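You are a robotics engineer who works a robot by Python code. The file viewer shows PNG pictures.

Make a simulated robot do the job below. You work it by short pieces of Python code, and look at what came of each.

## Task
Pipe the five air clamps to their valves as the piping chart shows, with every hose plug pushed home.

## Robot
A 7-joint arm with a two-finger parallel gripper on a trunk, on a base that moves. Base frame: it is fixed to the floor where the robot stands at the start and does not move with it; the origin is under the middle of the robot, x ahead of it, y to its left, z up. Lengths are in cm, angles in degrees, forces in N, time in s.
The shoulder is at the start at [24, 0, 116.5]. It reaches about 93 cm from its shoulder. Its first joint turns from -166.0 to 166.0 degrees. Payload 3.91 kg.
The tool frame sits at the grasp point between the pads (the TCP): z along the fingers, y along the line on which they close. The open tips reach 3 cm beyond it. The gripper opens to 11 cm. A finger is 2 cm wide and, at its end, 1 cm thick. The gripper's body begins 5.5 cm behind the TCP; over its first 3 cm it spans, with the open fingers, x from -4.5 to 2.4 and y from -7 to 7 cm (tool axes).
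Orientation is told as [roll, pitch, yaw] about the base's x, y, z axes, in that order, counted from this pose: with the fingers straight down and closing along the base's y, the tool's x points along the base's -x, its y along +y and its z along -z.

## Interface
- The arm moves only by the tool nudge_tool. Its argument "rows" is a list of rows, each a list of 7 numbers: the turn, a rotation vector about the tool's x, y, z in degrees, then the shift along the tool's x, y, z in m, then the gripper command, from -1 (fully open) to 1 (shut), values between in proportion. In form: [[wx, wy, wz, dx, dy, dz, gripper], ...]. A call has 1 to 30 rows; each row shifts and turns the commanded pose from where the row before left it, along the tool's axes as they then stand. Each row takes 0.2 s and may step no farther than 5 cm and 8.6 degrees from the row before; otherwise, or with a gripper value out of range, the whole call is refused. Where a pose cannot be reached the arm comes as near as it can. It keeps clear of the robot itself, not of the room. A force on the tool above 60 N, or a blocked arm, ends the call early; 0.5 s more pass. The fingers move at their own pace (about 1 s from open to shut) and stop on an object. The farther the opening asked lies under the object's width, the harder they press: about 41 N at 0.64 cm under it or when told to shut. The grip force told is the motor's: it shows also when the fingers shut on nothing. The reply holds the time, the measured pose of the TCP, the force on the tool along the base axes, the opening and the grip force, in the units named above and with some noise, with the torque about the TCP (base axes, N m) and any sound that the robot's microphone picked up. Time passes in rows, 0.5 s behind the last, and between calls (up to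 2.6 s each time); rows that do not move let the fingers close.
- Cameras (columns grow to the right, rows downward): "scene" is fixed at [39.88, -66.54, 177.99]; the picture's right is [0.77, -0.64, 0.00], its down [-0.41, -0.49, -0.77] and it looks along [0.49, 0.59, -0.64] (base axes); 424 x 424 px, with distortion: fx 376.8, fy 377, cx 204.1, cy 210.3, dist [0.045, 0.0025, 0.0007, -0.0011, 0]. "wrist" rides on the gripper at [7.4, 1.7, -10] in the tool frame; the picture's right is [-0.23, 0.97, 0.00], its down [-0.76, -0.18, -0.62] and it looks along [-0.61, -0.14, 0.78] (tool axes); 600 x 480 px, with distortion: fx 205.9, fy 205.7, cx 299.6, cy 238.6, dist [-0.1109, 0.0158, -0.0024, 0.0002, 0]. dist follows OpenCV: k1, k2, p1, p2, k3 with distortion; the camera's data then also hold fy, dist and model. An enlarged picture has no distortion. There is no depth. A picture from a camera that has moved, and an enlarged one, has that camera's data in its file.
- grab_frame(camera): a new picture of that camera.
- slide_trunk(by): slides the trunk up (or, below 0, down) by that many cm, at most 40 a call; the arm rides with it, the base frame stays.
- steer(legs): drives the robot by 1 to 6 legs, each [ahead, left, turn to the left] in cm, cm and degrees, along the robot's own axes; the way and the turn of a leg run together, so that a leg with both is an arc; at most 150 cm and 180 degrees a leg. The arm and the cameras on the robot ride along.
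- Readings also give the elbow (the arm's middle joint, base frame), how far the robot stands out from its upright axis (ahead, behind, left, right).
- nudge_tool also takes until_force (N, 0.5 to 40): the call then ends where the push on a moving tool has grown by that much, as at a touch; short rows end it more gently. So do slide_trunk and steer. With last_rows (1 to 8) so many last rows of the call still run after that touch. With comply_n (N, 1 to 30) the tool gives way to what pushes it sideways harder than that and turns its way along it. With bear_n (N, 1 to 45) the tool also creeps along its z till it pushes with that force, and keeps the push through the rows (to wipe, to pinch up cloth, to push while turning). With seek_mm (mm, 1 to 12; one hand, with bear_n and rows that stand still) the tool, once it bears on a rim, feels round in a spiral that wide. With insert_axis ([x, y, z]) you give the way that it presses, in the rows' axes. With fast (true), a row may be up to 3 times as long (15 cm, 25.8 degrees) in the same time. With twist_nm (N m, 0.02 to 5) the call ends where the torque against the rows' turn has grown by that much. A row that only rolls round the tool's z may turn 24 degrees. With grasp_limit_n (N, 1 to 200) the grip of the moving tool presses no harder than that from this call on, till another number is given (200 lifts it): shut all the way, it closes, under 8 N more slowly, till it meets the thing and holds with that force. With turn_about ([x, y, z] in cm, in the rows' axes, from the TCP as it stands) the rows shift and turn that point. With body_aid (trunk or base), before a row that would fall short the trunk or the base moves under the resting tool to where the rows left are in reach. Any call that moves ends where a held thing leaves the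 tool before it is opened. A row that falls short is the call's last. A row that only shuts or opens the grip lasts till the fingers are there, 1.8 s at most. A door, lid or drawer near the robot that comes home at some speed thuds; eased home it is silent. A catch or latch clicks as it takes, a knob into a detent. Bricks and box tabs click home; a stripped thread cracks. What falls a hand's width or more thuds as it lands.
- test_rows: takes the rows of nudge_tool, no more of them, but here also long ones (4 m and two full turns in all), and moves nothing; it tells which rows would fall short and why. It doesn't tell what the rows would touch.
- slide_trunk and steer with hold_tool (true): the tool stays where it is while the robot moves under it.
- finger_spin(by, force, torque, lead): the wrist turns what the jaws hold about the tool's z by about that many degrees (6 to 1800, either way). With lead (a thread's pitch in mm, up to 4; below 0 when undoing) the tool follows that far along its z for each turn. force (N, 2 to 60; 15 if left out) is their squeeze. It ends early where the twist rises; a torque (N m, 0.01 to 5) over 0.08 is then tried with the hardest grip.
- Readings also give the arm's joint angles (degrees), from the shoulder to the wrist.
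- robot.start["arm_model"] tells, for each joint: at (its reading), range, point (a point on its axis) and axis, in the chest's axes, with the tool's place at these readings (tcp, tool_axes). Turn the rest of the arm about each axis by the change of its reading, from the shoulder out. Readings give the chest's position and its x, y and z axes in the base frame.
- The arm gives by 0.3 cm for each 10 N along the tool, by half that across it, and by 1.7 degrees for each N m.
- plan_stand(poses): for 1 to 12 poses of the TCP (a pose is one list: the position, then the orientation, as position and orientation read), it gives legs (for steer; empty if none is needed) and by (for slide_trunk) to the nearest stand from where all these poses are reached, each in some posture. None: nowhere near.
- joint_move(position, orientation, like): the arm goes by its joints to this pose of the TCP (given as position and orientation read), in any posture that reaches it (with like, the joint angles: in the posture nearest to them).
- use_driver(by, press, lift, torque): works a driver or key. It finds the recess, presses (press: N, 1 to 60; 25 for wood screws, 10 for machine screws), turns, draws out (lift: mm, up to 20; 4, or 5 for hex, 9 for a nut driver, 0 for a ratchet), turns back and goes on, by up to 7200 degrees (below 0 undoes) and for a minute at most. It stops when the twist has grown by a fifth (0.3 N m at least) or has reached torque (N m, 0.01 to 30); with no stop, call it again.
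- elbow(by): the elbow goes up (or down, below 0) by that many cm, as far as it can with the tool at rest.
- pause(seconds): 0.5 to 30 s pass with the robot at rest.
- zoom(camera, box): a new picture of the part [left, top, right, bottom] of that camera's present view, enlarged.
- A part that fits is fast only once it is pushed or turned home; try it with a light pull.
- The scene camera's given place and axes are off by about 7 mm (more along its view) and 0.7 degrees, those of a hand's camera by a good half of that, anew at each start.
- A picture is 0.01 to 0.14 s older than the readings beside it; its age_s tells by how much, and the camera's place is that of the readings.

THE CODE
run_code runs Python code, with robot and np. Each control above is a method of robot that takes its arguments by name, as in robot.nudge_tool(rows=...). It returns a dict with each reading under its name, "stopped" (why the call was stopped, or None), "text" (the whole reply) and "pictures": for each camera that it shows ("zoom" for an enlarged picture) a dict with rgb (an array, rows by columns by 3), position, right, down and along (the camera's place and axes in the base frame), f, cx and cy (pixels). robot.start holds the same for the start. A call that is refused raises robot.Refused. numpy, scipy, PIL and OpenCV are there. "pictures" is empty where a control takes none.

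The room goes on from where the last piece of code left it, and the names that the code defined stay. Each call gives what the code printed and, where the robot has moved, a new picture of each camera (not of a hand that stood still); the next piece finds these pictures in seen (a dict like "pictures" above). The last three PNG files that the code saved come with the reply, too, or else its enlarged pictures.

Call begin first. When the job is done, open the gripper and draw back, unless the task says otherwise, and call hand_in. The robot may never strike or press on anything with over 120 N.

Request:
begin()

```text
The code runs in /workdir/runs/start0.
time_s: 0.0
position: [50.27, 32.33, 123.13]
orientation: [0.0, 0.0, 0.0]
wrist_force: [-0.7, 0.0, -0.7]
moment: [-0.01, 0.01, 0.0]
width: 11.02
finger_force: 0.0
joint angles: [-107.6, 108.8, 62.4, 104.4, -116.7, -110.2, -6.3]
elbow: [16.9, 32.67, 129.71]
trunk travel left (down, up): [-68.0, 0.2]
robot x, y, heading: [0.11, 0.1, -0.1]
stands out: [54.7, 34.0, 40.7, 34.0]
chest position: [14.03, 0.08, 116.63]
chest axes: [[1.0, 0.0, 0.0], [0.0, 1.0, 0.0], [0.0, 0.0, 1.0]]
at 0 s; pictures: scene, wrist
```

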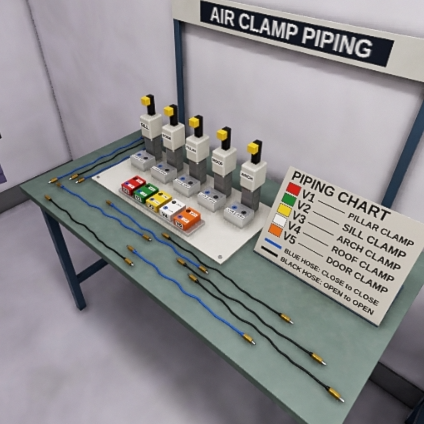

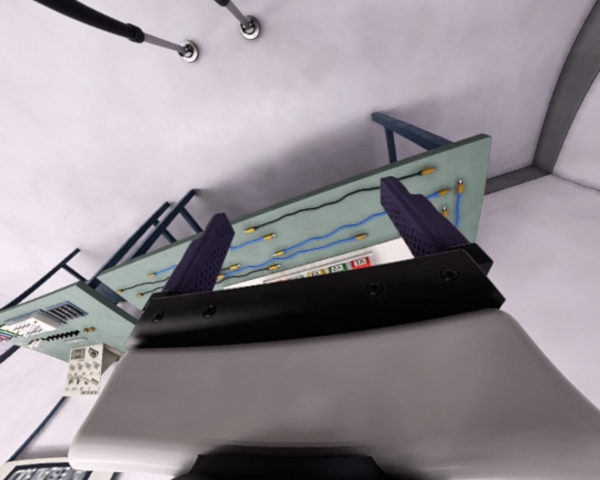

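```python
print(robot.start.keys())
for k,v in robot.start.items():
    if k not in('pictures',): print(k,v)
for k,v in robot.start['pictures'].items():
    print(k,{a:b for a,b in v.items() if a!='rgb'})
robot.zoom(camera='scene',box=[250,160,424,334])
robot.zoom(camera='scene',box=[90,85,280,275])
robot.zoom(camera='scene',box=[10,110,200,300])
```

```text
dict_keys(['stopped', 'text', 'time_s', 'position', 'orientation', 'wrist_force', 'moment', 'width', 'finger_force', 'joint angles', 'elbow', 'trunk travel left (down, up)', 'robot x, y, heading', 'stands out', 'chest position', 'chest axes', 'pictures', 'arm_model'])
stopped None
text time_s: 0.0
position: [50.27, 32.33, 123.13]
orientation: [0.0, 0.0, 0.0]
wrist_force: [-0.7, 0.0, -0.7]
moment: [-0.01, 0.01, 0.0]
width: 11.02
finger_force: 0.0
joint angles: [-107.6, 108.8, 62.4, 104.4, -116.7, -110.2, -6.3]
elbow: [16.9, 32.67, 129.71]
trunk travel left (down, up): [-68.0, 0.2]
robot x, y, heading: [0.11, 0.1, -0.1]
stands out: [54.7, 34.0, 40.7, 34.0]
chest position: [14.03, 0.08, 116.63]
chest axes: [[1.0, 0.0, 0.0], [0.0, 1.0, 0.0], [0.0, 0.0, 1.0]]
time_s 0.0
position [50.27, 32.33, 123.13]
orientation [0.0, 0.0, 0.0]
wrist_force [-0.7, 0.0, -0.7]
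moment [-0.01, 0.01, 0.0]
width 11.02
finger_force 0.0
joint angles [-107.6, 108.8, 62.4, 104.4, -116.7, -110.2, -6.3]
elbow [16.9, 32.67, 129.71]
trunk travel left (down, up) [-68.0, 0.2]
robot x, y, heading [0.11, 0.1, -0.1]
stands out [54.7, 34.0, 40.7, 34.0]
chest position [14.03, 0.08, 116.63]
chest axes [[1.0, 0.0, 0.0], [0.0, 1.0, 0.0], [0.0, 0.0, 1.0]]
arm_model {'at': [-107.62, 108.81, 62.35, 104.43, -116.7, -110.18, -6.33], 'range': [[-164.0, 164.0], [-66.0, 124.0], [-147.0, 147.0], [2.0, 147.0], [-164.0, 164.0], [-115.0, 115.0], [-172.0, 172.0]], 'point': [[10.0, 0.0, 10.0], [10.0, 0.0, 0.0], [6.91, 9.74, 3.48], [2.82, 32.92, 13.16], [13.37, 34.93, 18.62], [36.21, 32.4, 27.06], [36.21, 32.4, 20.06]], 'axis': [[0.0, 0.0, -1.0], [0.9531, 0.3027, 0.0], [-0.2866, 0.9022, 0.3224], [0.3558, 0.4127, -0.8385], [0.9329, -0.1033, 0.345], [-0.11, -0.9939, 0.0], [0.0001, 0.0, -1.0]], 'slides': [False, False, False, False, False, False, False], 'tcp': [36.21, 32.4, 6.56], 'tool_axes': [[-1.0, -0.0002, -0.0001], [-0.0002, 1.0, 0.0], [0.0001, 0.0, -1.0]]}
scene {'position': array([ 39.88, -66.54, 177.99]), 'right': array([ 0.7678, -0.6407,  0.    ]), 'down': array([-0.4119, -0.4936, -0.766 ]), 'along': array([ 0.4908,  0.5881, -0.6429]), 'f': 376.8, 'cx': 204.1, 'cy': 210.3, 'fy': 377.0, 'dist': array([ 0.045 ,  0.0025,  0.0007, -0.0011,  0.    ]), 'model': 'radial', 'age_s': 0.077}
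wrist {'position': array([ 42.88,  34.17, 133.17]), 'right': array([2.269e-01, 9.739e-01, 7.000e-04]), 'down': array([ 0.7616, -0.1779,  0.6232]), 'along': array([ 0.607 , -0.1409, -0.7821]), 'f': 205.9, 'cx': 299.6, 'cy': 238.6, 'fy': 205.7, 'dist': array([-0.1109,  0.0158, -0.0024,  0.0002,  0.    ]), 'model': 'radial', 'age_s': 0.042}
at 0 s; pictures: 002_zoom.png, 003_zoom.png, 004_zoom.png
```

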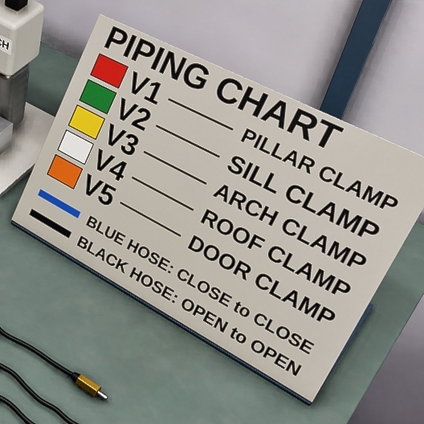

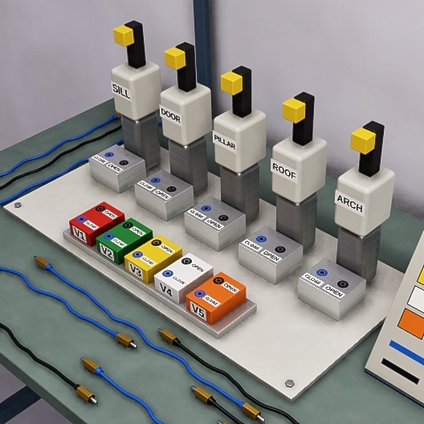

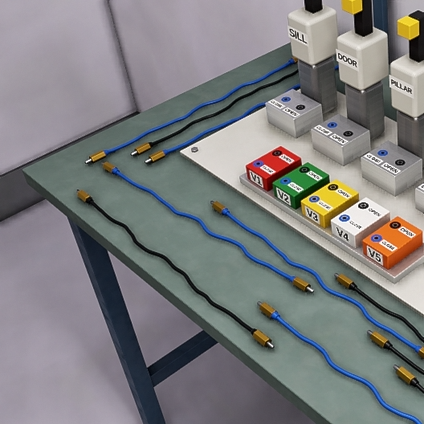

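```python
robot.zoom(camera='scene',box=[115,165,205,255])
robot.zoom(camera='scene',box=[180,150,275,245])
robot.zoom(camera='scene',box=[150,220,360,424])
```

```text
at 0 s; pictures: 005_zoom.png, 006_zoom.png, 007_zoom.png
```

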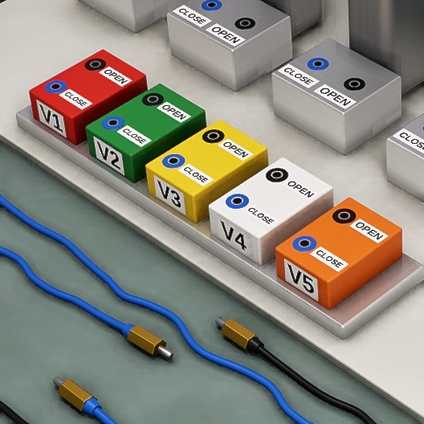

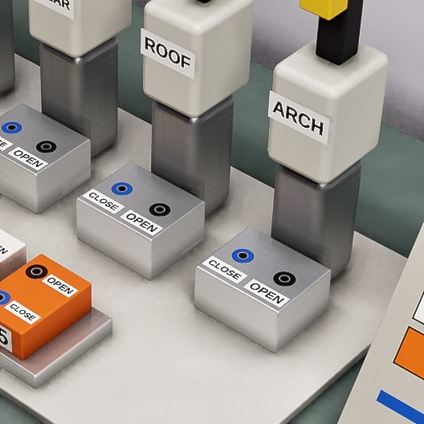

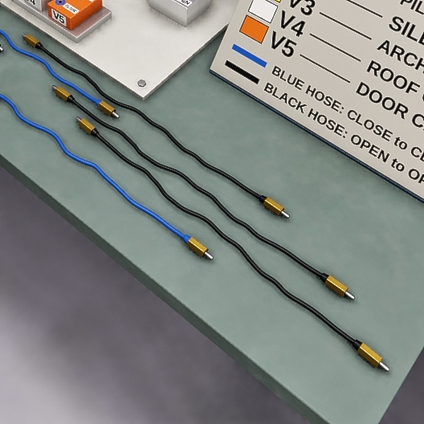

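```python
import cv2, time
from scipy.spatial.transform import Rotation as Rot
from PIL import Image, ImageDraw
np.set_printoptions(precision=2,suppress=True,linewidth=160)
R0=np.diag([-1.,1,-1])
def ori2R(o): return Rot.from_euler('xyz',o,degrees=True).as_matrix()@R0
def R2ori(R): return Rot.from_matrix(R@R0.T).as_euler('xyz',degrees=True)
def Kd(p):
    K=np.array([[p['f'],0,p['cx']],[0,p.get('fy',p['f']),p['cy']],[0,0,1.]])
    d=np.array(p.get('dist',np.zeros(5)),float)
    return K,d
def camR(p): return np.array([p['right'],p['down'],p['along']],float).T
def ray(p,uv):
    K,d=Kd(p)
    n=cv2.undistortPointsIter(np.array([[uv]],float),K,d,None,None,(3,100,1e-9))[0,0]
    v=camR(p)@np.array([n[0],n[1],1]); return np.array(p['position'],float),v/np.linalg.norm(v)
def proj(p,X):
    K,d=Kd(p); X=np.atleast_2d(np.array(X,float))
    Xc=(X-p['position'])@camR(p)
    uv=cv2.projectPoints(Xc,np.zeros(3),np.zeros(3),K,d)[0][:,0]
    return uv[0] if len(uv)==1 else uv
def onz(p,uv,z):
    o,v=ray(p,uv); return o+v*(z-o[2])/v[2]
def tri(obs):
    A=np.zeros((3,3));b=np.zeros(3);rs=[ray(p,uv) for p,uv in obs]
    for o,v in rs:
        M=np.eye(3)-np.outer(v,v);A+=M;b+=M@o
    X=np.linalg.solve(A,b)
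    return X,[float(np.linalg.norm(np.cross(X-o,v))) for o,v in rs]
S0=robot.start['pictures']['scene'];W0=robot.start['pictures']['wrist']
print(tri([(S0,(20,187)),(W0,(491,136))]))
print(tri([(S0,(48,197)),(W0,(428,172))]))
print(tri([(S0,(129,262)),(W0,(251,230))]))
print(tri([(S0,(134,184)),(W0,(361,261))]))
```

```text
(array([61.45, 76.44, 85.55]), [1.00808723058249, 1.0080872305824824])
(array([66.95, 60.66, 87.13]), [0.9664644325171179, 0.9664644325171265])
(array([73.98, 12.85, 85.98]), [0.5836072019596099, 0.5836072019596401])
(array([94.58, 43.61, 88.03]), [2.5592505915624013, 2.559250591562386])
at 0 s; pictures: none, as the robot has not moved
```

```python
for n,uv in dict(corner=(20,187),cornerB=(141,128),front=(310,424),plateA=(92,176),plateB=(220,265),chartL=(255,249),chartR=(378,326),e1=(338,395),e2=(318,358),e3=(286,318),e4=(249,338)).items():
    print(n,onz(S0,uv,85.5))
for n,uv in dict(V1c=(126.5,183.5),V1o=(135,178.5),V5c=(179.7,216.7),V5o=(188,211),archC=(234.3,207.3),archO=(243.7,212.5),sillC=(139.5,156),sillO=(146,158.5)).items():
    print(n,onz(S0,uv,90))
print(robot.plan_stand(poses=[[80,0,110,0,0,0],[105,0,100,0,0,0]]))
```

```text
corner [62.45 77.41 85.5 ]
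cornerB [127.74  89.3   85.5 ]
front [ 80.87 -54.76  85.5 ]
plateA [88.4 66.1 85.5]
plateB [96.74 -6.48 85.5 ]
chartL [110.67  -8.72  85.5 ]
chartR [115.6  -51.04  85.5 ]
e1 [ 91.16 -55.03  85.5 ]
e2 [ 95.1  -46.35  85.5 ]
e3 [ 97.91 -33.28  85.5 ]
e4 [ 85.39 -31.02  85.5 ]
V1c [94.05 46.29 90.  ]
V1o [98.45 47.08 90.  ]
V5c [98.12 16.79 90.  ]
V5o [102.32  17.38  90.  ]
archC [116.65   8.17  90.  ]
archO [117.23   3.85  90.  ]
sillC [109.03  60.39  90.  ]
sillO [110.09  56.87  90.  ]
{'stopped': None, 'text': 'legs: [[22.5, 0.0, 0.0]]\nby: 0.0', 'legs': [[22.5, 0.0, 0.0]], 'by': 0.0, 'pictures': {}}
at 0 s; pictures: scene, wrist
```

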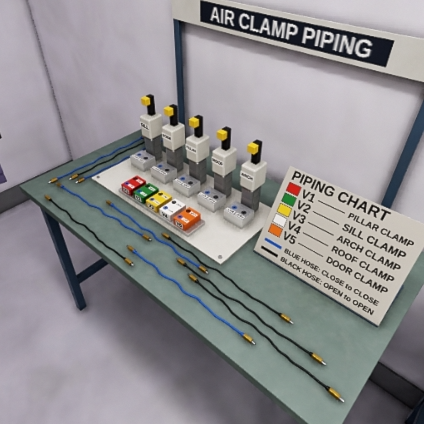

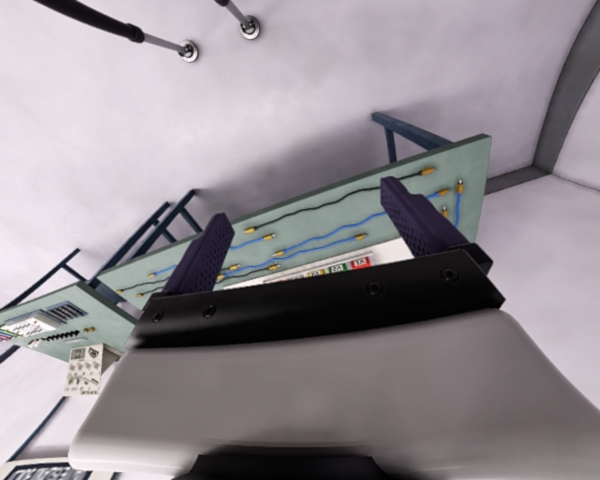

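```python
print(onz(W0,(189,50),0),onz(W0,(250,28),0),onz(W0,(393,163),0),onz(W0,(376,116),0),onz(W0,(194,191),0))
robot.zoom(camera='wrist',box=[0,0,300,240])
robot.zoom(camera='wrist',box=[280,60,520,290])
robot.zoom(camera='wrist',box=[0,170,300,410])
```

```text
[ 12.57 -17.23   0.  ] [12.93 16.34  0.  ] [98.29 84.52  0.  ] [67.59 74.15  0.  ] [ 86.41 -53.91   0.  ]
at 0 s; pictures: 010_zoom.png, 011_zoom.png, 012_zoom.png
```

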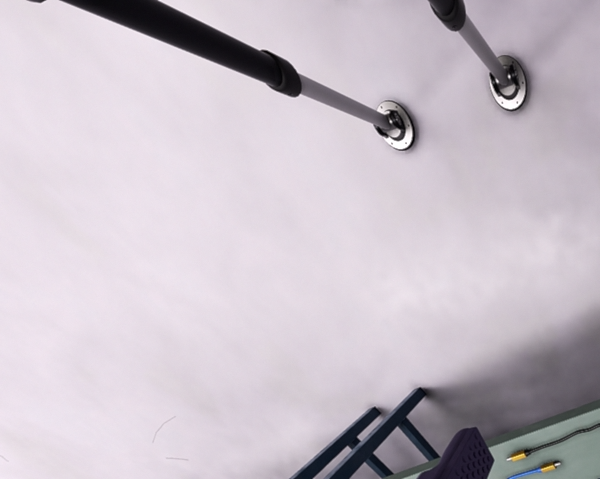

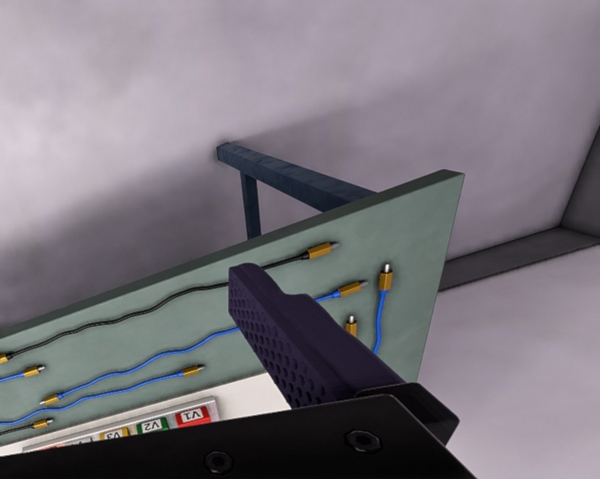

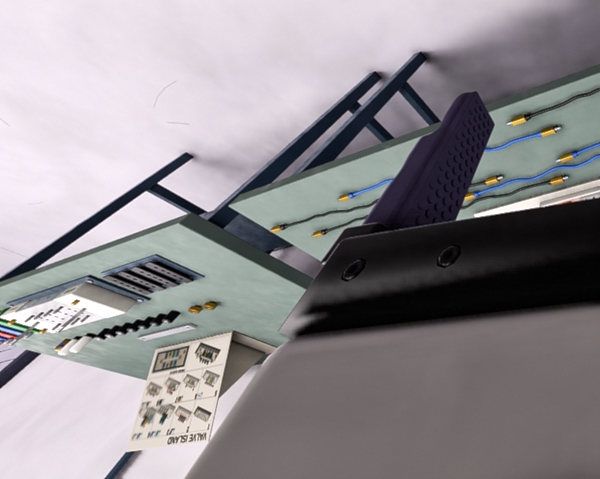

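```python
AM=robot.start['arm_model']
last=robot.start
GRIP=[-1.0]
def g_of(w): return float(np.clip(1-2*w/11.0,-1,1))
def upd(r):
    global last
    if 'position' in r: last=r
    return r
def pose(): return np.array(last['position'],float),ori2R(last['orientation'])
def st(r=None):
    r=r or last
    print('t',r['time_s'],'p',r['position'],'o',r['orientation'],'F',r['wrist_force'],'M',r['moment'],'w',r['width'],'ff',r['finger_force'],'q',r['joint angles'],'stop',r['stopped'])
    ex=[l for l in r['text'].split('\n') if l.split(':')[0] not in ('time_s','position','orientation','wrist_force','moment','width','finger_force','joint angles','elbow','trunk travel left (down, up)','robot x, y, heading','stands out','chest position','chest axes')]
    if ex: print('   ',ex)
def mkrows(p0,Ra,p1,Rb,step=3.0,rstep=7.0,g=None,n=None):
    g=GRIP[0] if g is None else g
    rv=Rot.from_matrix(Ra.T@Rb).as_rotvec()
    n=n or max(1,int(np.ceil(max(np.linalg.norm(p1-p0)/step,np.degrees(np.linalg.norm(rv))/rstep))))
    rows=[];R=Ra.copy();dR=Rot.from_rotvec(rv/n).as_matrix()
    for i in range(n):
        d=R.T@(p1-p0)/n/100
        rows.append([*map(float,np.degrees(rv/n)),*map(float,d),float(g)]);R=R@dR
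    return rows
def run(rows,**kw):
    r=None
    for i in range(0,len(rows),30):
        r=upd(robot.nudge_tool(rows=rows[i:i+30],**kw))
        if r['stopped']: break
    return r
def goto(p,R=None,step=3.0,rstep=7.0,**kw):
    p0,Ra=pose(); R=Ra if R is None else R
    return run(mkrows(p0,Ra,np.array(p,float),R,step,rstep),**kw)
# kinematics
AX=np.array(AM['axis']);PT=np.array(AM['point']);Q0=np.array(AM['at']);RG=np.array(AM['range'])
AX=AX/np.linalg.norm(AX,axis=1)[:,None]
T0=np.array(AM['tcp']);TA=np.array(AM['tool_axes']).T
def rod(a,t):
    K=np.array([[0,-a[2],a[1]],[a[2],0,-a[0]],[-a[1],a[0],0]]);return np.eye(3)+np.sin(t)*K+(1-np.cos(t))*K@K
def fk(q,full=False):
    R=np.eye(3);t=np.zeros(3);axs=[];pts=[]
    for i in range(7):
        axs.append(R@AX[i]);pts.append(R@PT[i]+t)
        Ri=rod(AX[i],np.radians(q[i]-Q0[i]));ti=PT[i]-Ri@PT[i]
        t=R@ti+t;R=R@Ri
    if full: return R@T0+t,R@TA,np.array(axs),np.array(pts)
    return R@T0+t,R@TA
print(fk(np.zeros(7),True))
r=upd(robot.steer(legs=[[0,0,8],[26,18,0]]));print(r['text'])
```

```text
(array([  9.99,   0.  , -92.5 ]), array([[-1.,  0.,  0.],
       [ 0.,  1.,  0.],
       [-0.,  0., -1.]]), array([[ 0.,  0., -1.],
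       [-0., -1.,  0.],
       [-0.,  0., -1.],
       [-0., -1., -0.],
       [ 0.,  0., -1.],
       [-0., -1., -0.],
       [ 0.,  0., -1.]]), array([[ 10.  ,   0.  ,  10.  ],
       [ 10.  ,   0.  ,   0.  ],
       [ 10.  ,  -0.  , -10.79],
       [ 13.52,   0.  , -36.  ],
       [  9.99,   0.  , -47.52],
       [  9.99,   0.  , -72.  ],
       [  9.99,   0.  , -79.  ]]))
time_s: 2.9
position: [68.91, 60.45, 123.16]
orientation: [0.0, 0.1, 8.2]
wrist_force: [-0.7, 0.5, 1.0]
moment: [-0.02, -0.04, 0.01]
width: 11.02
finger_force: 0.0
joint angles: [-107.6, 108.8, 62.3, 104.4, -116.7, -110.2, -6.3]
elbow: [35.63, 56.11, 129.63]
trunk travel left (down, up): [-68.0, 0.2]
robot x, y, heading: [23.63, 21.37, 8.3]
stands out: [54.6, 34.0, 40.6, 34.0]
chest position: [37.7, 23.32, 116.53]
chest axes: [[0.9899, 0.1419, 0.0008], [-0.1419, 0.9899, 0.0008], [-0.0007, -0.0009, 1.0]]
at 3 s; pictures: scene, wrist
```

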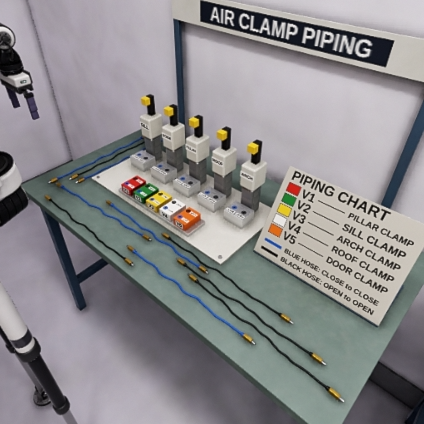

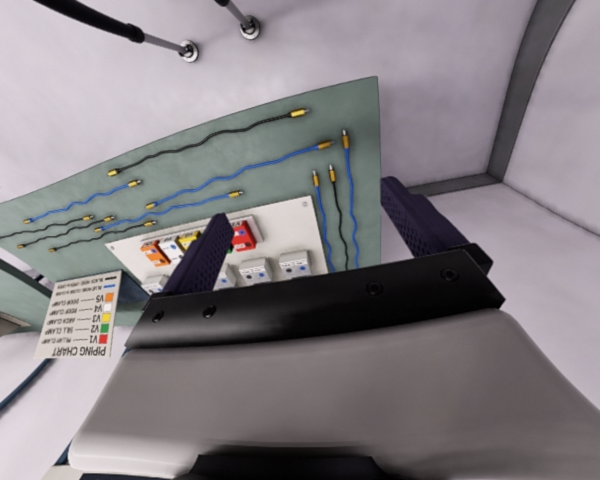

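```python
TH=8.0
def Rz(a): return Rot.from_euler('z',a,degrees=True).as_matrix()
def B(u,v,z): return Rz(TH)@np.array([u,v,z],float)
def U(p): return np.array(p,float)@Rz(TH)
views=[]
def snap(cam='wrist'):
    r=robot.grab_frame(camera=cam); return r['pictures'][cam]
def zoom(box,cam='wrist'):
    r=robot.zoom(camera=cam,box=[int(round(b)) for b in box]); return r['pictures']['zoom']
def save(p,name):
    Image.fromarray(np.asarray(p['rgb'] if isinstance(p,dict) else p).astype(np.uint8)).save(name)
Rv=ori2R([0,0,TH])
p0,Ra=pose()
rows=mkrows(p0,Ra,B(92,45,120),Rv)
print(robot.test_rows(rows=rows)['text'])
r=run(rows);st()
z=zoom([150,0,450,240]);print({a:b for a,b in z.items() if a!='rgb'},z['rgb'].shape)
```

```text
every row is in reach
t 5.1 p [84.87, 57.33, 120.11] o [0.0, 0.1, 8.2] F [0.6, -0.3, -0.3] M [-0.01, 0.03, 0.01] w 11.02 ff 0.1 q [-83.3, 111.3, 74.1, 92.2, -112.6, -103.9, -14.7] stop None
    ["joints allow a turn about the tool's z of: [190.0, -20.0]"]
{'position': array([ 77.42,  58.04, 130.09]), 'right': array([0.09, 1.  , 0.  ]), 'down': array([ 0.78, -0.07,  0.62]), 'along': array([ 0.62, -0.05, -0.78]), 'f': 338.1, 'cx': 299.5, 'cy': 475.3, 'age_s': 0.054} (479, 600, 3)
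at 5 s; pictures: scene, wrist, 017_zoom.png
```

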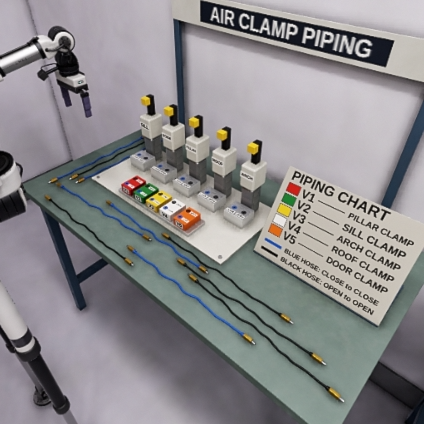

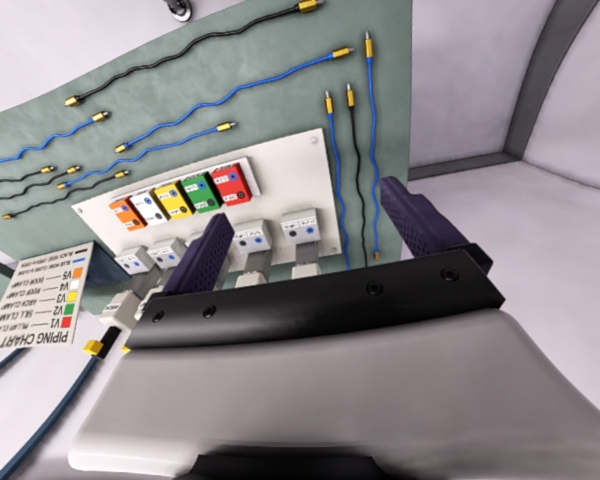

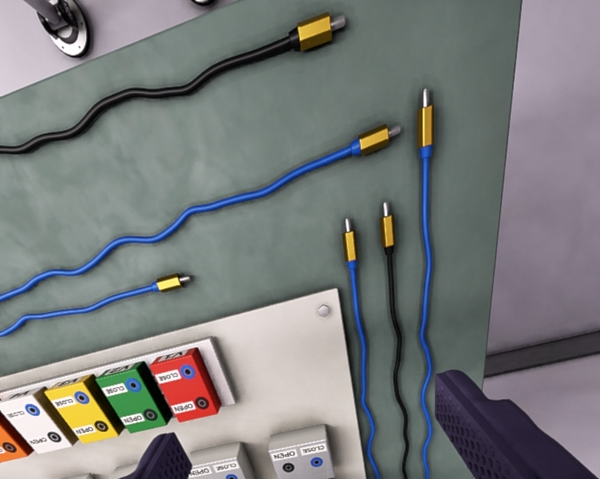

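```python
SV=[]
def survey(name):
    p=snap(); p=dict(p); p['tcp'],p['R']=pose(); SV.append(p)
    return p
survey('a')
goto(B(97,18,116),Rv);st()
survey('b')
z1=zoom([170,60,430,260])
goto(B(92,-15,118),Rv);st()
survey('c')
z2=zoom([40,0,440,260])
```

```text
t 7.7 p [93.43, 31.43, 115.9] o [0.0, -0.2, 7.9] F [0.1, -0.9, 0.5] M [0.01, 0.01, 0.02] w 11.02 ff 0.0 q [-56.5, 112.9, 77.6, 103.2, -115.0, -95.8, -50.1] stop None
    ["joints allow a turn about the tool's z of: [220.0, -120.0]"]
t 10.6 p [93.18, -2.01, 118.19] o [0.0, -0.2, 7.9] F [-0.1, 0.0, 0.0] M [0.04, -0.04, -0.01] w 11.02 ff 0.0 q [-8.6, 114.7, 82.5, 86.4, -114.2, -98.3, -80.9] stop None
    ["joints allow a turn about the tool's z of: [250.0, -90.0]"]
at 11 s; pictures: scene, wrist, 022_zoom.png, 025_zoom.png
```

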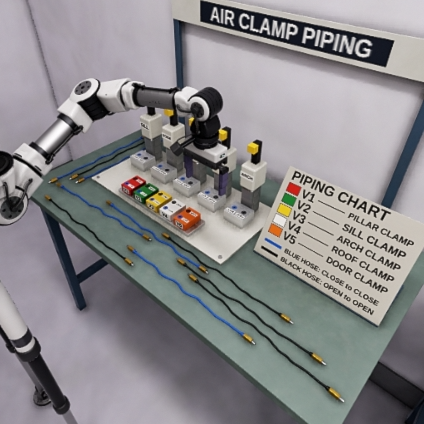

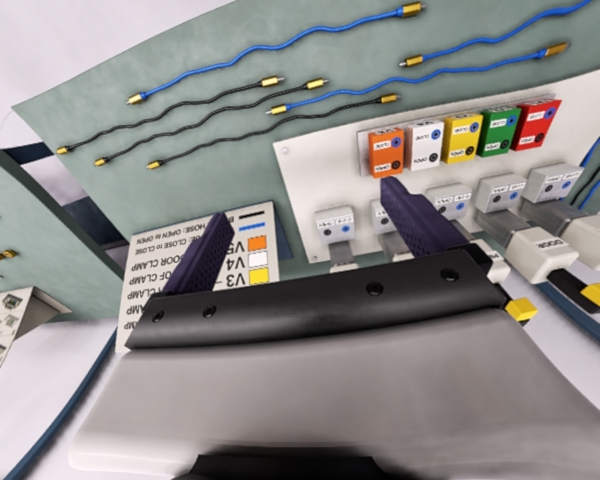

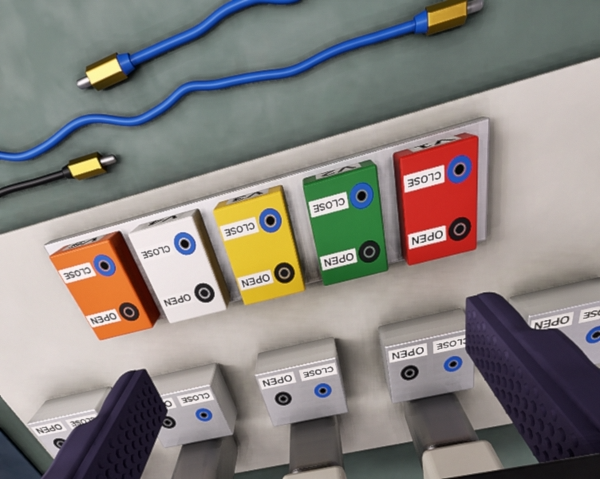

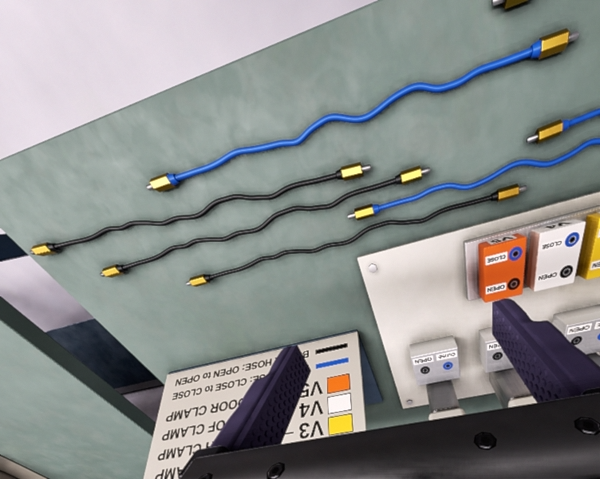

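```python
for n,o in dict(V1c=[(z,(187.5,372)),(z1,(459,169))],V1o=[(z,(201,402.5)),(z1,(460,229))],V2c=[(z,(133,385)),(z1,(361,195))],
  V5c=[(z2,(515.5,254)),(z1,(104,265))],V5o=[(z2,(513,284)),(z1,(129,312))],V4c=[(z2,(572,240)),(z1,(184.5,243.5)),(z,(33,410))],
  sillC=[(z,(317,462)),(SV[2],(563,171))],doorC=[(z1,(453,364)),(SV[2],(509,191))]).items():
    X,e=tri(o);print(n,U(X),np.round(e,2))
for n,uv in dict(pilC=(322.5,390.5),pilO=(283,399),roofC=(204,414.5),doorO=(409,373),doorC=(453,364)).items(): print(n,U(onz(z1,uv,90.5)))
print(tri([(z1,(105,72)),(z2,(548,131))]),tri([(z1,(86,167)),(z2,(508,193))]))
a,b,c=SV
H={'K1':(a,(308,6),a,(72,101)),'B1':(a,(341,53),a,(122,148)),'B2':(a,(224,126),c,(278,110)),'B3':(c,(410,9),c,(135,99)),'K2':(c,(270,82),c,(62,150)),'K3':(c,(315,84),c,(100,161)),'K4':(c,(388,99),c,(153,165)),'B4':(a,(368,47),a,(376,256))}
for n,(p,uv,q,uv2) in H.items():
    A=U(onz(p,uv,86.2));Bb=U(onz(q,uv2,86.2));print(n,A,Bb,np.linalg.norm(A-Bb))
print(U(onz(a,(351,98),86.2)),U(onz(a,(329,104),86.2)))
save(b,'b.png')
```

```text
V1c [96.78 30.14 90.68] [0.11 0.11]
V1o [100.9   30.18  90.8 ] [0.03 0.03]
V2c [96.81 22.92 90.68] [0.11 0.11]
V5c [96.86  1.36 90.8 ] [0.03 0.03]
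V5o [101.12   1.35  90.68] [0.08 0.08]
V4c [96.93  8.57 90.71] [0.12 0.08 0.18]
sillC [112.04  42.63  89.66] [1.79 1.79]
doorC [113.66  29.94  89.2 ] [0.67 0.67]
pilC [113.71  16.53  90.5 ]
pilO [113.81  12.29  90.5 ]
roofC [113.82   3.47  90.5 ]
doorO [113.64  25.36  90.5 ]
doorC [113.59  29.65  90.5 ]
(array([83.49, 17.9 , 85.89]), [0.10993871262246636, 0.10993871262246231]) (array([89.17, 14.18, 86.22]), [0.08015965243498943, 0.08015965243497736])
K1 [74.35 50.42 86.2 ] [74.36  2.13 86.2 ] 48.29150701380084
B1 [81.62 54.55 86.2 ] [85.46  6.57 86.2 ] 48.13148964556136
B2 [87.98 30.74 86.2 ] [ 87.86 -17.99  86.2 ] 48.72599786612276
B3 [78.23  5.41 86.2 ] [ 78.57 -43.    86.2 ] 48.40551502847247
K2 [ 83.31 -18.08  86.2 ] [ 81.09 -66.67  86.2 ] 48.636844896989
K3 [ 85.39 -10.73  86.2 ] [ 85.98 -59.16  86.2 ] 48.43010843202756
K4 [90.24  1.59 86.2 ] [ 90.56 -47.11  86.2 ] 48.699887651185975
B4 [81.61 59.13 86.2 ] [130.38  59.55  86.2 ] 48.772108531263264
[88.84 55.43 86.2 ] [89.02 51.31 86.2 ]
at 11 s; pictures: b.png
```

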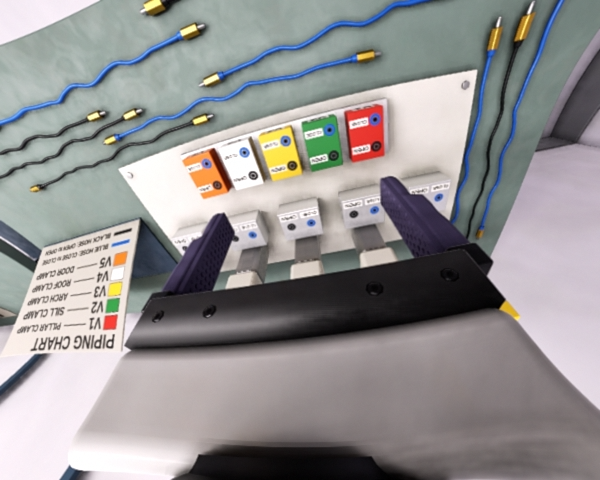

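```python
zoom([160,80,280,200],'scene')
def zat(X,h,cam='wrist',base=None):
    p=base or snap(cam); uv=proj(p,X); W,Hh=(600,480) if cam=='wrist' else (424,424)
    hw=h*W/Hh
    cx=np.clip(uv[0],hw,W-hw);cy=np.clip(uv[1],h,Hh-h)
    q=dict(zoom([cx-hw,cy-h,cx+hw,cy+h],cam)); q['tcp'],q['R']=pose(); return q
zp=zat(B(84,-14,86.2),40)
zq=zat(B(99,3,90.7),40)
```

```text
at 11 s; pictures: 027_zoom.png, 029_zoom.png, 031_zoom.png
```

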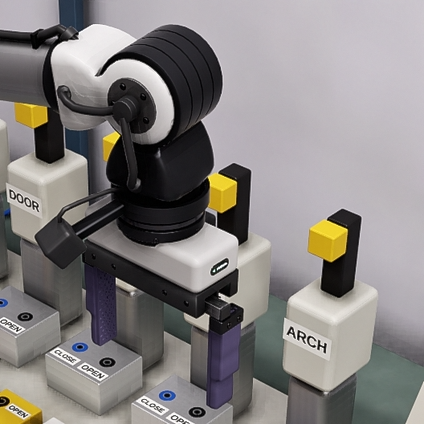

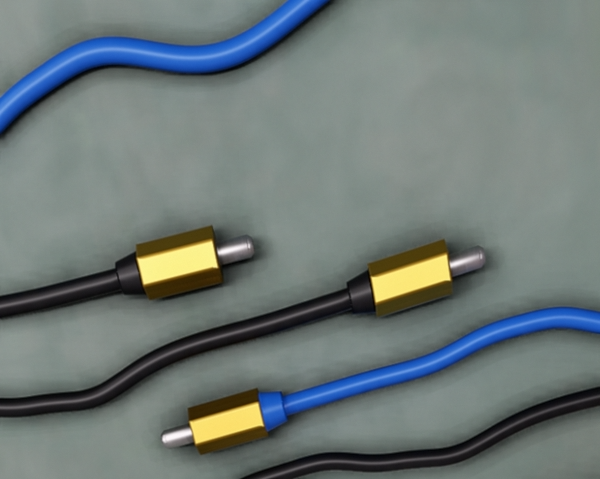

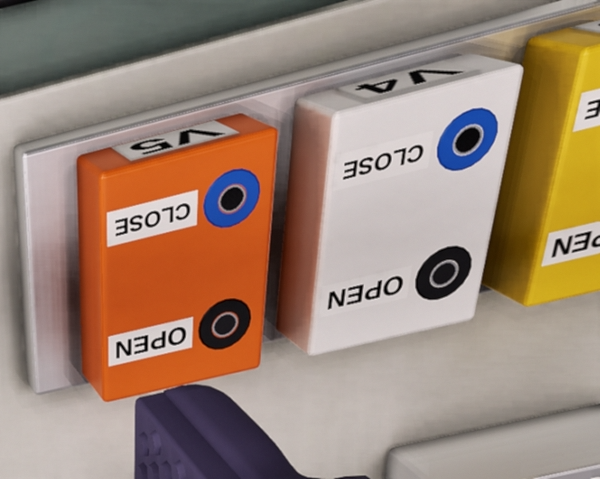

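```python
for n,uv in dict(tip=(486,256),front=(449,263),rear=(372,291),boot=(351,296),s1=(407,249),s2=(414,306),t1=(468,248),t2=(470,273)).items(): print(n,U(onz(zp,uv,86.1)))
from scipy.optimize import least_squares
def chest():
    return np.array(last['chest position'],float),np.array(last['chest axes'],float).T
def ik(p,R,q0,ch=None,wc=0.02,iters=60):
    cp,cR=ch or chest(); pt=cR.T@(np.array(p)-cp);Rt=cR.T@R
    q=np.array(q0,float);mid=RG.mean(1);half=(RG[:,1]-RG[:,0])/2
    for it in range(iters):
        P,Rq,axs,pts=fk(q,True)
        e=np.r_[(pt-P)/30,Rot.from_matrix(Rt@Rq.T).as_rotvec()]
        J=np.r_[np.cross(axs,P-pts).T/30,axs.T]
        Ji=J.T@np.linalg.inv(J@J.T+1e-4*np.eye(6))
        x=(q-mid)/half
        dq=Ji@e+(np.eye(7)-Ji@J)@(-x**7*wc*10*(it<iters-8))
        m=np.abs(dq).max()
        if m>0.3:dq*=0.3/m
        q=np.clip(q+np.degrees(dq),RG[:,0],RG[:,1])
    P,Rq,axs,pts=fk(q,True)
    err=np.linalg.norm(pt-P)+np.degrees(Rot.from_matrix(Rt@Rq.T).magnitude())/3
    return q,err,np.minimum(q-RG[:,0],RG[:,1]-q).min(),pts@cR.T+cp
def Rtool(az,tilt,camup):
    # tool z leans by tilt toward table azimuth az; camup: tool x on the upper side
    d=Rz(TH+az)@np.array([1.,0,0]);t=np.radians(tilt)
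    zz=d*np.sin(t)+np.array([0,0,-np.cos(t)]);x=d*np.cos(t)+np.array([0,0,np.sin(t)])
    if not camup:x=-x
    return np.array([x,np.cross(zz,x),zz]).T
seeds=[[-60,110,100,100,-110,-60,s] for s in(-120,0,120)]+[[-60,110,100,100,70,60,s] for s in(-120,0,120)]
seeds+= [[-a[0],a[1],-a[2],a[3],-a[4],a[5],-a[6]] for a in seeds]
def sols(p,R,ch=None,show=True):
    out=[]
    for s in seeds:
        q,e,m,pts=ik(p,R,s,ch)
        if e<0.1 and not any(np.abs(q-o[0]).max()<15 for o in out): out.append((q,m,pts))
    if show:
        for q,m,pts in out: print('   ',np.round(q),'m',round(m),'elb',np.round(U(pts[3])))
    return out
for nm,p,R in [('ins clamp up',B(112,16,95),Rtool(0,45,True)),('ins valve up',B(95,16,95),Rtool(0,45,True)),('ins clamp dn',B(112,16,95),Rtool(0,45,False)),
  ('pick +v',B(85,30,89),Rtool(90,45,False)),('pick -v',B(85,6,89),Rtool(-90,45,False)),('pick -u',B(85,55,89),Rtool(180,45,False)),('pick +u',B(130,55,89),Rtool(0,45,False))]:
    print(nm);sols(p,R)
```

```text
tip [85.4  -8.16 86.1 ]
front [85.29 -9.38 86.1 ]
rear [ 85.42 -12.01  86.1 ]
boot [ 85.39 -12.72  86.1 ]
s1 [ 84.62 -10.66  86.1 ]
s2 [ 86.14 -10.7   86.1 ]
t1 [85.06 -8.71 86.1 ]
t2 [85.71 -8.74 86.1 ]
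ins clamp up
    [  51.   47.  -65.  109.   25.  -83. -149.] m 23 elb [70. -1. 93.]
    [-52.  88.  99. 109. -42. -62. 109.] m 36 elb [ 75.  44. 114.]
    [-51.  91. 101. 109. 137.  60. -74.] m 27 elb [ 76.  44. 116.]
    [-42.  42.  58. 109. -18. -87. 150.] m 22 elb [71. 33. 91.]
    [  57.   88.  -99.  109.   44.  -59. -112.] m 36 elb [ 73. -10. 115.]
    [  57.   90. -100.  109. -136.   58.   69.] m 28 elb [ 73. -10. 116.]
ins valve up
    [-66.  89. 104. 141. -33. -75.  95.] m 6 elb [ 68.  50. 115.]
    [-66.  90. 104. 141. 147.  74. -86.] m 6 elb [ 68.  50. 116.]
    [  74.   89. -104.  141.   34.  -69. -101.] m 6 elb [ 64. -16. 115.]
    [  75.   87. -103.  141. -146.   70.   77.] m 6 elb [ 64. -16. 114.]
ins clamp dn
    [-52.  84.  96. 109. -41. -65. -68.] m 38 elb [ 75.  44. 112.]
    [-51.  93. 102. 109. 136.  59. 104.] m 28 elb [ 76.  44. 117.]
    [ 58.  84. -96. 109.  43. -62.  64.] m 38 elb [ 73. -10. 112.]
    [  56.   92. -102.  109. -135.   56. -109.] m 29 elb [ 74. -10. 117.]
pick +v
    [ -54.   99.  118.  130.  -68. -106. -167.] m 5 elb [ 74.  45. 121.]
    [-50. 106. 123. 130. 108.  99.  10.] m 16 elb [ 75.  43. 125.]
    [  74.   71. -104.  130.   93.  -55.  -40.] m 17 elb [ 63. -13. 104.]
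    [  69.   86. -111.  130.  -77.   38.  137.] m 17 elb [ 67. -14. 113.]
pick -v
    [-74.  71. 104. 130. -93. -55.  40.] m 17 elb [ 63.  49. 104.]
    [ -69.   86.  111.  130.   77.   38. -137.] m 17 elb [ 67.  50. 113.]
    [  55.   99. -118.  130.   68. -106.  167.] m 5 elb [ 74.  -9. 121.]
    [  51.  106. -123.  130. -108.   99.  -10.] m 16 elb [ 75.  -7. 125.]
pick -u
    [-67.  98. 124.  71.  71. 106.   3.] m 9 elb [ 68.  50. 120.]
    [  -0.   78.  -93.   71.  122.  -97. -107.] m 18 elb [ 86.  22. 109.]
    [  -2.   85. -103.   71.  -48.   91.   69.] m 24 elb [ 86.  23. 112.]
pick +u
at 11 s; pictures: none, as the robot has not moved
```

```python
PORT={}
for i in range(5):
    PORT[f'V{i+1}c']=B(96.8,30.15-7.2*i,90.7);PORT[f'V{i+1}o']=B(101.0,30.15-7.2*i,90.7)
for i,n in enumerate(['SILL','DOOR','PILLAR','ROOF','ARCH']):
    PORT[n+'c']=B(113.6+.05*i,42.6-13*i,90.5);PORT[n+'o']=B(113.6+.05*i,38.4-13*i,90.5)
def planeview(p,c,half=2.0,res=50,z=None):
    # top view of the plane through c, table axes: up = +u, left = +v
    n=int(2*half*res);gy,gx=np.mgrid[0:n,0:n]
    du=half-(gy+.5)/res;dv=half-(gx+.5)/res
    X=np.array(c)[None]+np.c_[du.ravel(),dv.ravel(),np.zeros(n*n)]@Rz(TH).T
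    uv=proj(p,X).reshape(n,n,2).astype(np.float32)
    return cv2.remap(np.ascontiguousarray(p['rgb']),uv[...,0],uv[...,1],cv2.INTER_LINEAR,borderValue=(255,0,255))
def ring(p,name,c=None,half=2.0,res=50):
    c=PORT[name] if c is None else c
    im=planeview(p,c,half,res).astype(int)
    if name[-1]=='c': m=(im[...,2]-im[...,0]>55)&(im[...,2]-im[...,1]>30)
    else: m=(im.max(2)<62)&(im.max(2)-im.min(2)<22)
    cs,_=cv2.findContours(cv2.morphologyEx(m.astype(np.uint8),cv2.MORPH_OPEN,np.ones((3,3))),cv2.RETR_EXTERNAL,cv2.CHAIN_APPROX_NONE)
    best=None
    for k in cs:
        if len(k)<150: continue
        k=k[:,0].astype(float)
        s=np.linalg.lstsq(np.c_[2*k,np.ones(len(k))],(k**2).sum(1),rcond=None)[0];rr=np.sqrt(s[2]+s[0]**2+s[1]**2)
        e=np.std(np.linalg.norm(k-s[:2],axis=1))/res
        if 0.7<rr/res<1.1 and e<0.035 and (best is None or e<best[2]):
            best=(np.array(c)+Rz(TH)@np.array([half-(s[1]+.5)/res,half-(s[0]+.5)/res,0]),rr/res,e)
    return best
OBS=[]
def collect(names=None,h=50):
    base=snap();done=set();r=upd(robot.pause(seconds=0.5));base=snap();P,R=pose();got=[]
    names=names or list(PORT)
    vid=1+max([o['vid'] for o in OBS],default=0)
    for n in names:
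        if n in done: continue
        uv=proj(base,PORT[n])
        if (PORT[n]-base['position'])@base['along']<3 or not(25<uv[0]<575 and 15<uv[1]<270-(uv[0]-300)*0.15): continue
        q=zat(PORT[n],h,base=base)
        for k in names:
            if k in done: continue
            b=ring(q,k)
            if b is not None:
                done.add(k);o,v=ray(q,proj(q,b[0]))
                OBS.append(dict(n=k,vid=vid,o=o,v=v,cR=camR(base),P=P,R=R));got.append((k,np.round(U(b[0]-PORT[k])[:2],2).tolist(),round(b[1],2)))
    print(vid,got)
t=time.time();collect();print(time.time()-t)
goto(B(99,16,108),Rv);collect()
goto(B(99,38,110),Rv);collect()
```

```text
1 [('V1c', [-0.31, -0.06], np.float64(0.84)), ('V1o', [-0.32, -0.01], np.float64(0.78)), ('V2c', [-0.24, -0.02], np.float64(0.87)), ('V2o', [-0.24, 0.03], np.float64(0.83)), ('V3c', [-0.17, 0.01], np.float64(0.83)), ('V3o', [-0.16, 0.06], np.float64(0.78)), ('V4c', [-0.09, 0.03], np.float64(0.86)), ('V4o', [-0.09, 0.08], np.float64(0.83)), ('V5c', [-0.02, 0.04], np.float64(0.84)), ('V5o', [-0.01, 0.09], np.float64(0.79)), ('SILLc', [-0.38, 0.27], np.float64(0.89)), ('SILLo', [-0.33, 0.27], np.float64(0.84)), ('DOORc', [-0.28, 0.27], np.float64(0.89)), ('DOORo', [-0.22, 0.26], np.float64(0.85)), ('PILLARc', [-0.17, 0.24], np.float64(0.9)), ('PILLARo', [-0.12, 0.22], np.float64(0.84)), ('ROOFo', [-0.02, 0.15], np.float64(0.86)), ('ARCHc', [0.04, 0.07], np.float64(0.88)), ('ARCHo', [0.09, 0.05], np.float64(0.84))]
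7.7856199741363525
2 [('V1c', [-0.14, 0.01], np.float64(0.85)), ('V1o', [-0.14, 0.05], np.float64(0.81)), ('V2c', [-0.08, 0.02], np.float64(0.87)), ('V2o', [-0.08, 0.06], np.float64(0.85)), ('V3o', [-0.02, 0.07], np.float64(0.82)), ('V3c', [-0.02, 0.03], np.float64(0.85)), ('V4c', [0.05, 0.03], np.float64(0.87)), ('V4o', [0.06, 0.06], np.float64(0.85)), ('V5c', [0.1, 0.01], np.float64(0.85)), ('V5o', [0.12, 0.04], np.float64(0.8)), ('SILLc', [-0.19, 0.17], np.float64(0.88)), ('SILLo', [-0.15, 0.15], np.float64(0.86)), ('DOORo', [-0.06, 0.08], np.float64(0.87)), ('PILLARc', [-0.02, -0.0], np.float64(0.89)), ('PILLARo', [0.02, -0.03], np.float64(0.86)), ('ROOFc', [0.06, -0.14], np.float64(0.89))]
3 [('V1c', [-0.04, 0.05], np.float64(0.85)), ('V1o', [-0.03, 0.09], np.float64(0.81)), ('V2c', [0.04, 0.04], np.float64(0.87)), ('V2o', [0.04, 0.07], np.float64(0.84)), ('V3c', [0.11, 0.01], np.float64(0.84)), ('V3o', [0.11, 0.05], np.float64(0.79)), ('V4c', [0.18, -0.03], np.float64(0.87)), ('V4o', [0.19, 0.01], np.float64(0.83)), ('V5c', [0.25, -0.09], np.float64(0.84)), ('V5o', [0.27, -0.06], np.float64(0.78)), ('SILLc', [-0.12, 0.06], np.float64(0.88)), ('SILLo', [-0.07, 0.04], np.float64(0.86)), ('DOORc', [-0.0, -0.04], np.float64(0.88)), ('DOORo', [0.05, -0.07], np.float64(0.86)), ('ROOFc', [0.23, -0.38], np.float64(0.9)), ('ROOFo', [0.28, -0.44], np.float64(0.85)), ('ARCHc', [0.34, -0.64], np.float64(0.88)), ('ARCHo', [0.39, -0.7], np.float64(0.82))]
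at 17 s; pictures: scene, wrist, 065_zoom.png, 066_zoom.png, 067_zoom.png
```

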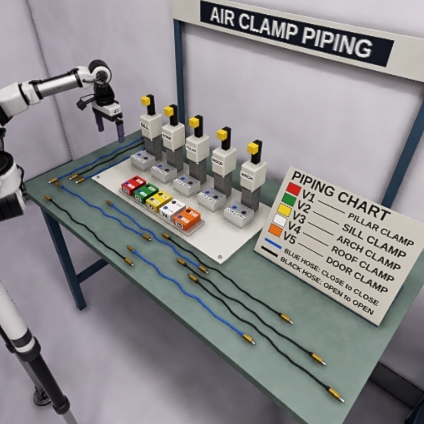

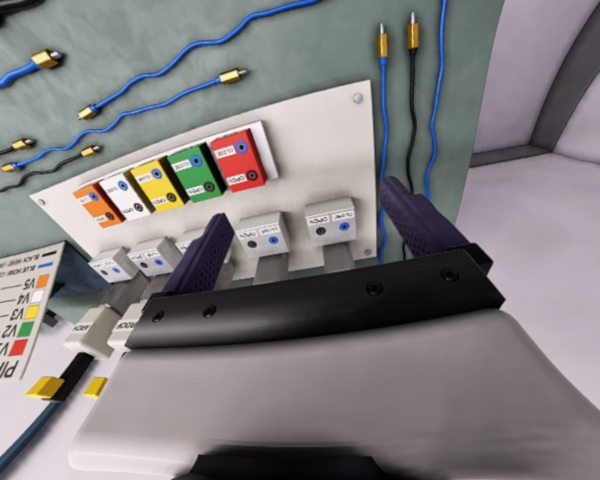

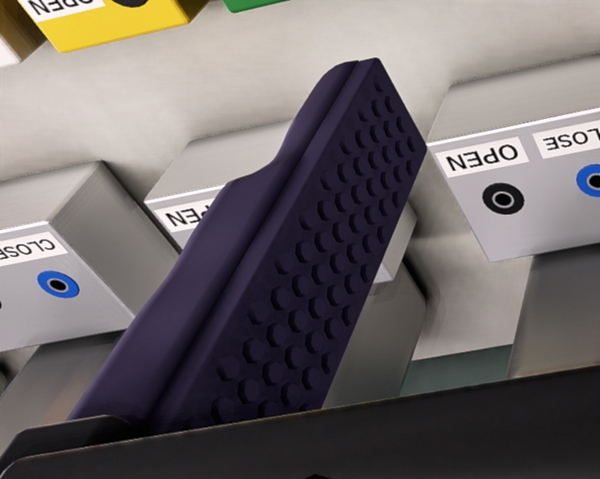

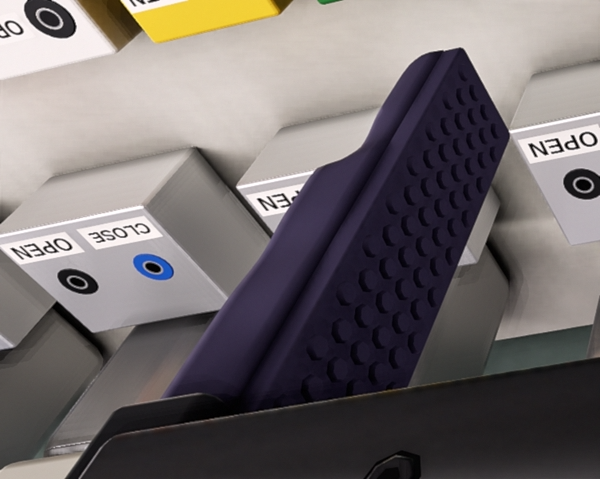

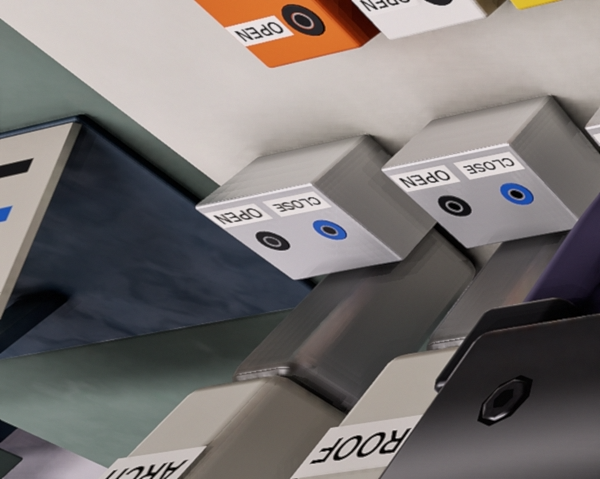

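```python
goto(B(92,18,112),Rv)
r=upd(robot.steer(legs=[[-6,0,0]]));print(r['robot x, y, heading'],r['chest position'])
run([[0,0,20,0,0,0,GRIP[0]]]*9);st()
goto(B(96,16,108),Rtool(0,20,True));st();collect()
goto(B(100,16,102),Rtool(0,45,True));st();collect()
```

```text
[17.81, 21.09, 8.4] [31.67, 22.6, 116.42]
t 23.3 p [82.91, 29.93, 111.88] o [0.2, 0.0, -171.6] F [0.2, 0.0, -0.1] M [-0.01, 0.02, 0.0] w 11.02 ff 0.0 q [-59.4, 101.1, 72.0, 115.1, -108.0, -100.9, 120.6] stop None
    ["joints allow a turn about the tool's z of: [50.0, -300.0]"]
t 24.5 p [92.87, 29.24, 107.99] o [0.0, 20.3, -172.1] F [1.0, 0.4, 0.6] M [-0.01, 0.05, -0.01] w 11.02 ff 0.0 q [-54.7, 98.4, 79.0, 113.0, -84.7, -86.3, 120.9] stop None
    ["joints allow a turn about the tool's z of: [50.0, -300.0]"]
4 [('V1o', [0.01, -0.16], np.float64(0.81)), ('V2c', [0.08, -0.2], np.float64(0.87)), ('V2o', [0.08, -0.16], np.float64(0.85)), ('V3c', [0.15, -0.2], np.float64(0.84)), ('V3o', [0.16, -0.16], np.float64(0.83)), ('V4c', [0.22, -0.21], np.float64(0.86)), ('V5c', [0.3, -0.21], np.float64(0.85)), ('V4o', [0.23, -0.15], np.float64(0.84)), ('SILLc', [-0.12, -0.0], np.float64(0.88)), ('SILLo', [-0.07, -0.03], np.float64(0.86)), ('DOORc', [-0.05, -0.09], np.float64(0.88)), ('DOORo', [0.0, -0.11], np.float64(0.86)), ('PILLARc', [0.03, -0.17], np.float64(0.88)), ('PILLARo', [0.08, -0.19], np.float64(0.86)), ('ROOFc', [0.11, -0.25], np.float64(0.88)), ('ROOFo', [0.16, -0.27], np.float64(0.86))]
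t 26.2 p [96.8, 29.67, 101.99] o [0.2, 44.9, -172.2] F [0.2, -0.2, -0.5] M [-0.04, -0.04, 0.0] w 11.02 ff 0.1 q [-58.2, 91.4, 90.3, 122.3, -49.1, -70.7, 108.7] stop None
    ["joints allow a turn about the tool's z of: [80.0, -360.0]"]
5 [('V2o', [-0.11, -0.2], np.float64(0.86)), ('V3o', [-0.05, -0.2], np.float64(0.84)), ('V4o', [0.04, -0.21], np.float64(0.85)), ('SILLc', [-0.32, -0.1], np.float64(0.88)), ('SILLo', [-0.26, -0.11], np.float64(0.86)), ('DOORc', [-0.23, -0.14], np.float64(0.88)), ('DOORo', [-0.18, -0.16], np.float64(0.86)), ('PILLARc', [-0.13, -0.22], np.float64(0.89)), ('PILLARo', [-0.09, -0.25], np.float64(0.86)), ('ROOFc', [-0.04, -0.34], np.float64(0.89)), ('ROOFo', [0.01, -0.38], np.float64(0.86)), ('ARCHc', [0.06, -0.51], np.float64(0.89)), ('ARCHo', [0.11, -0.56], np.float64(0.87))]
at 27 s; pictures: scene, wrist, 094_zoom.png, 095_zoom.png, 096_zoom.png
```

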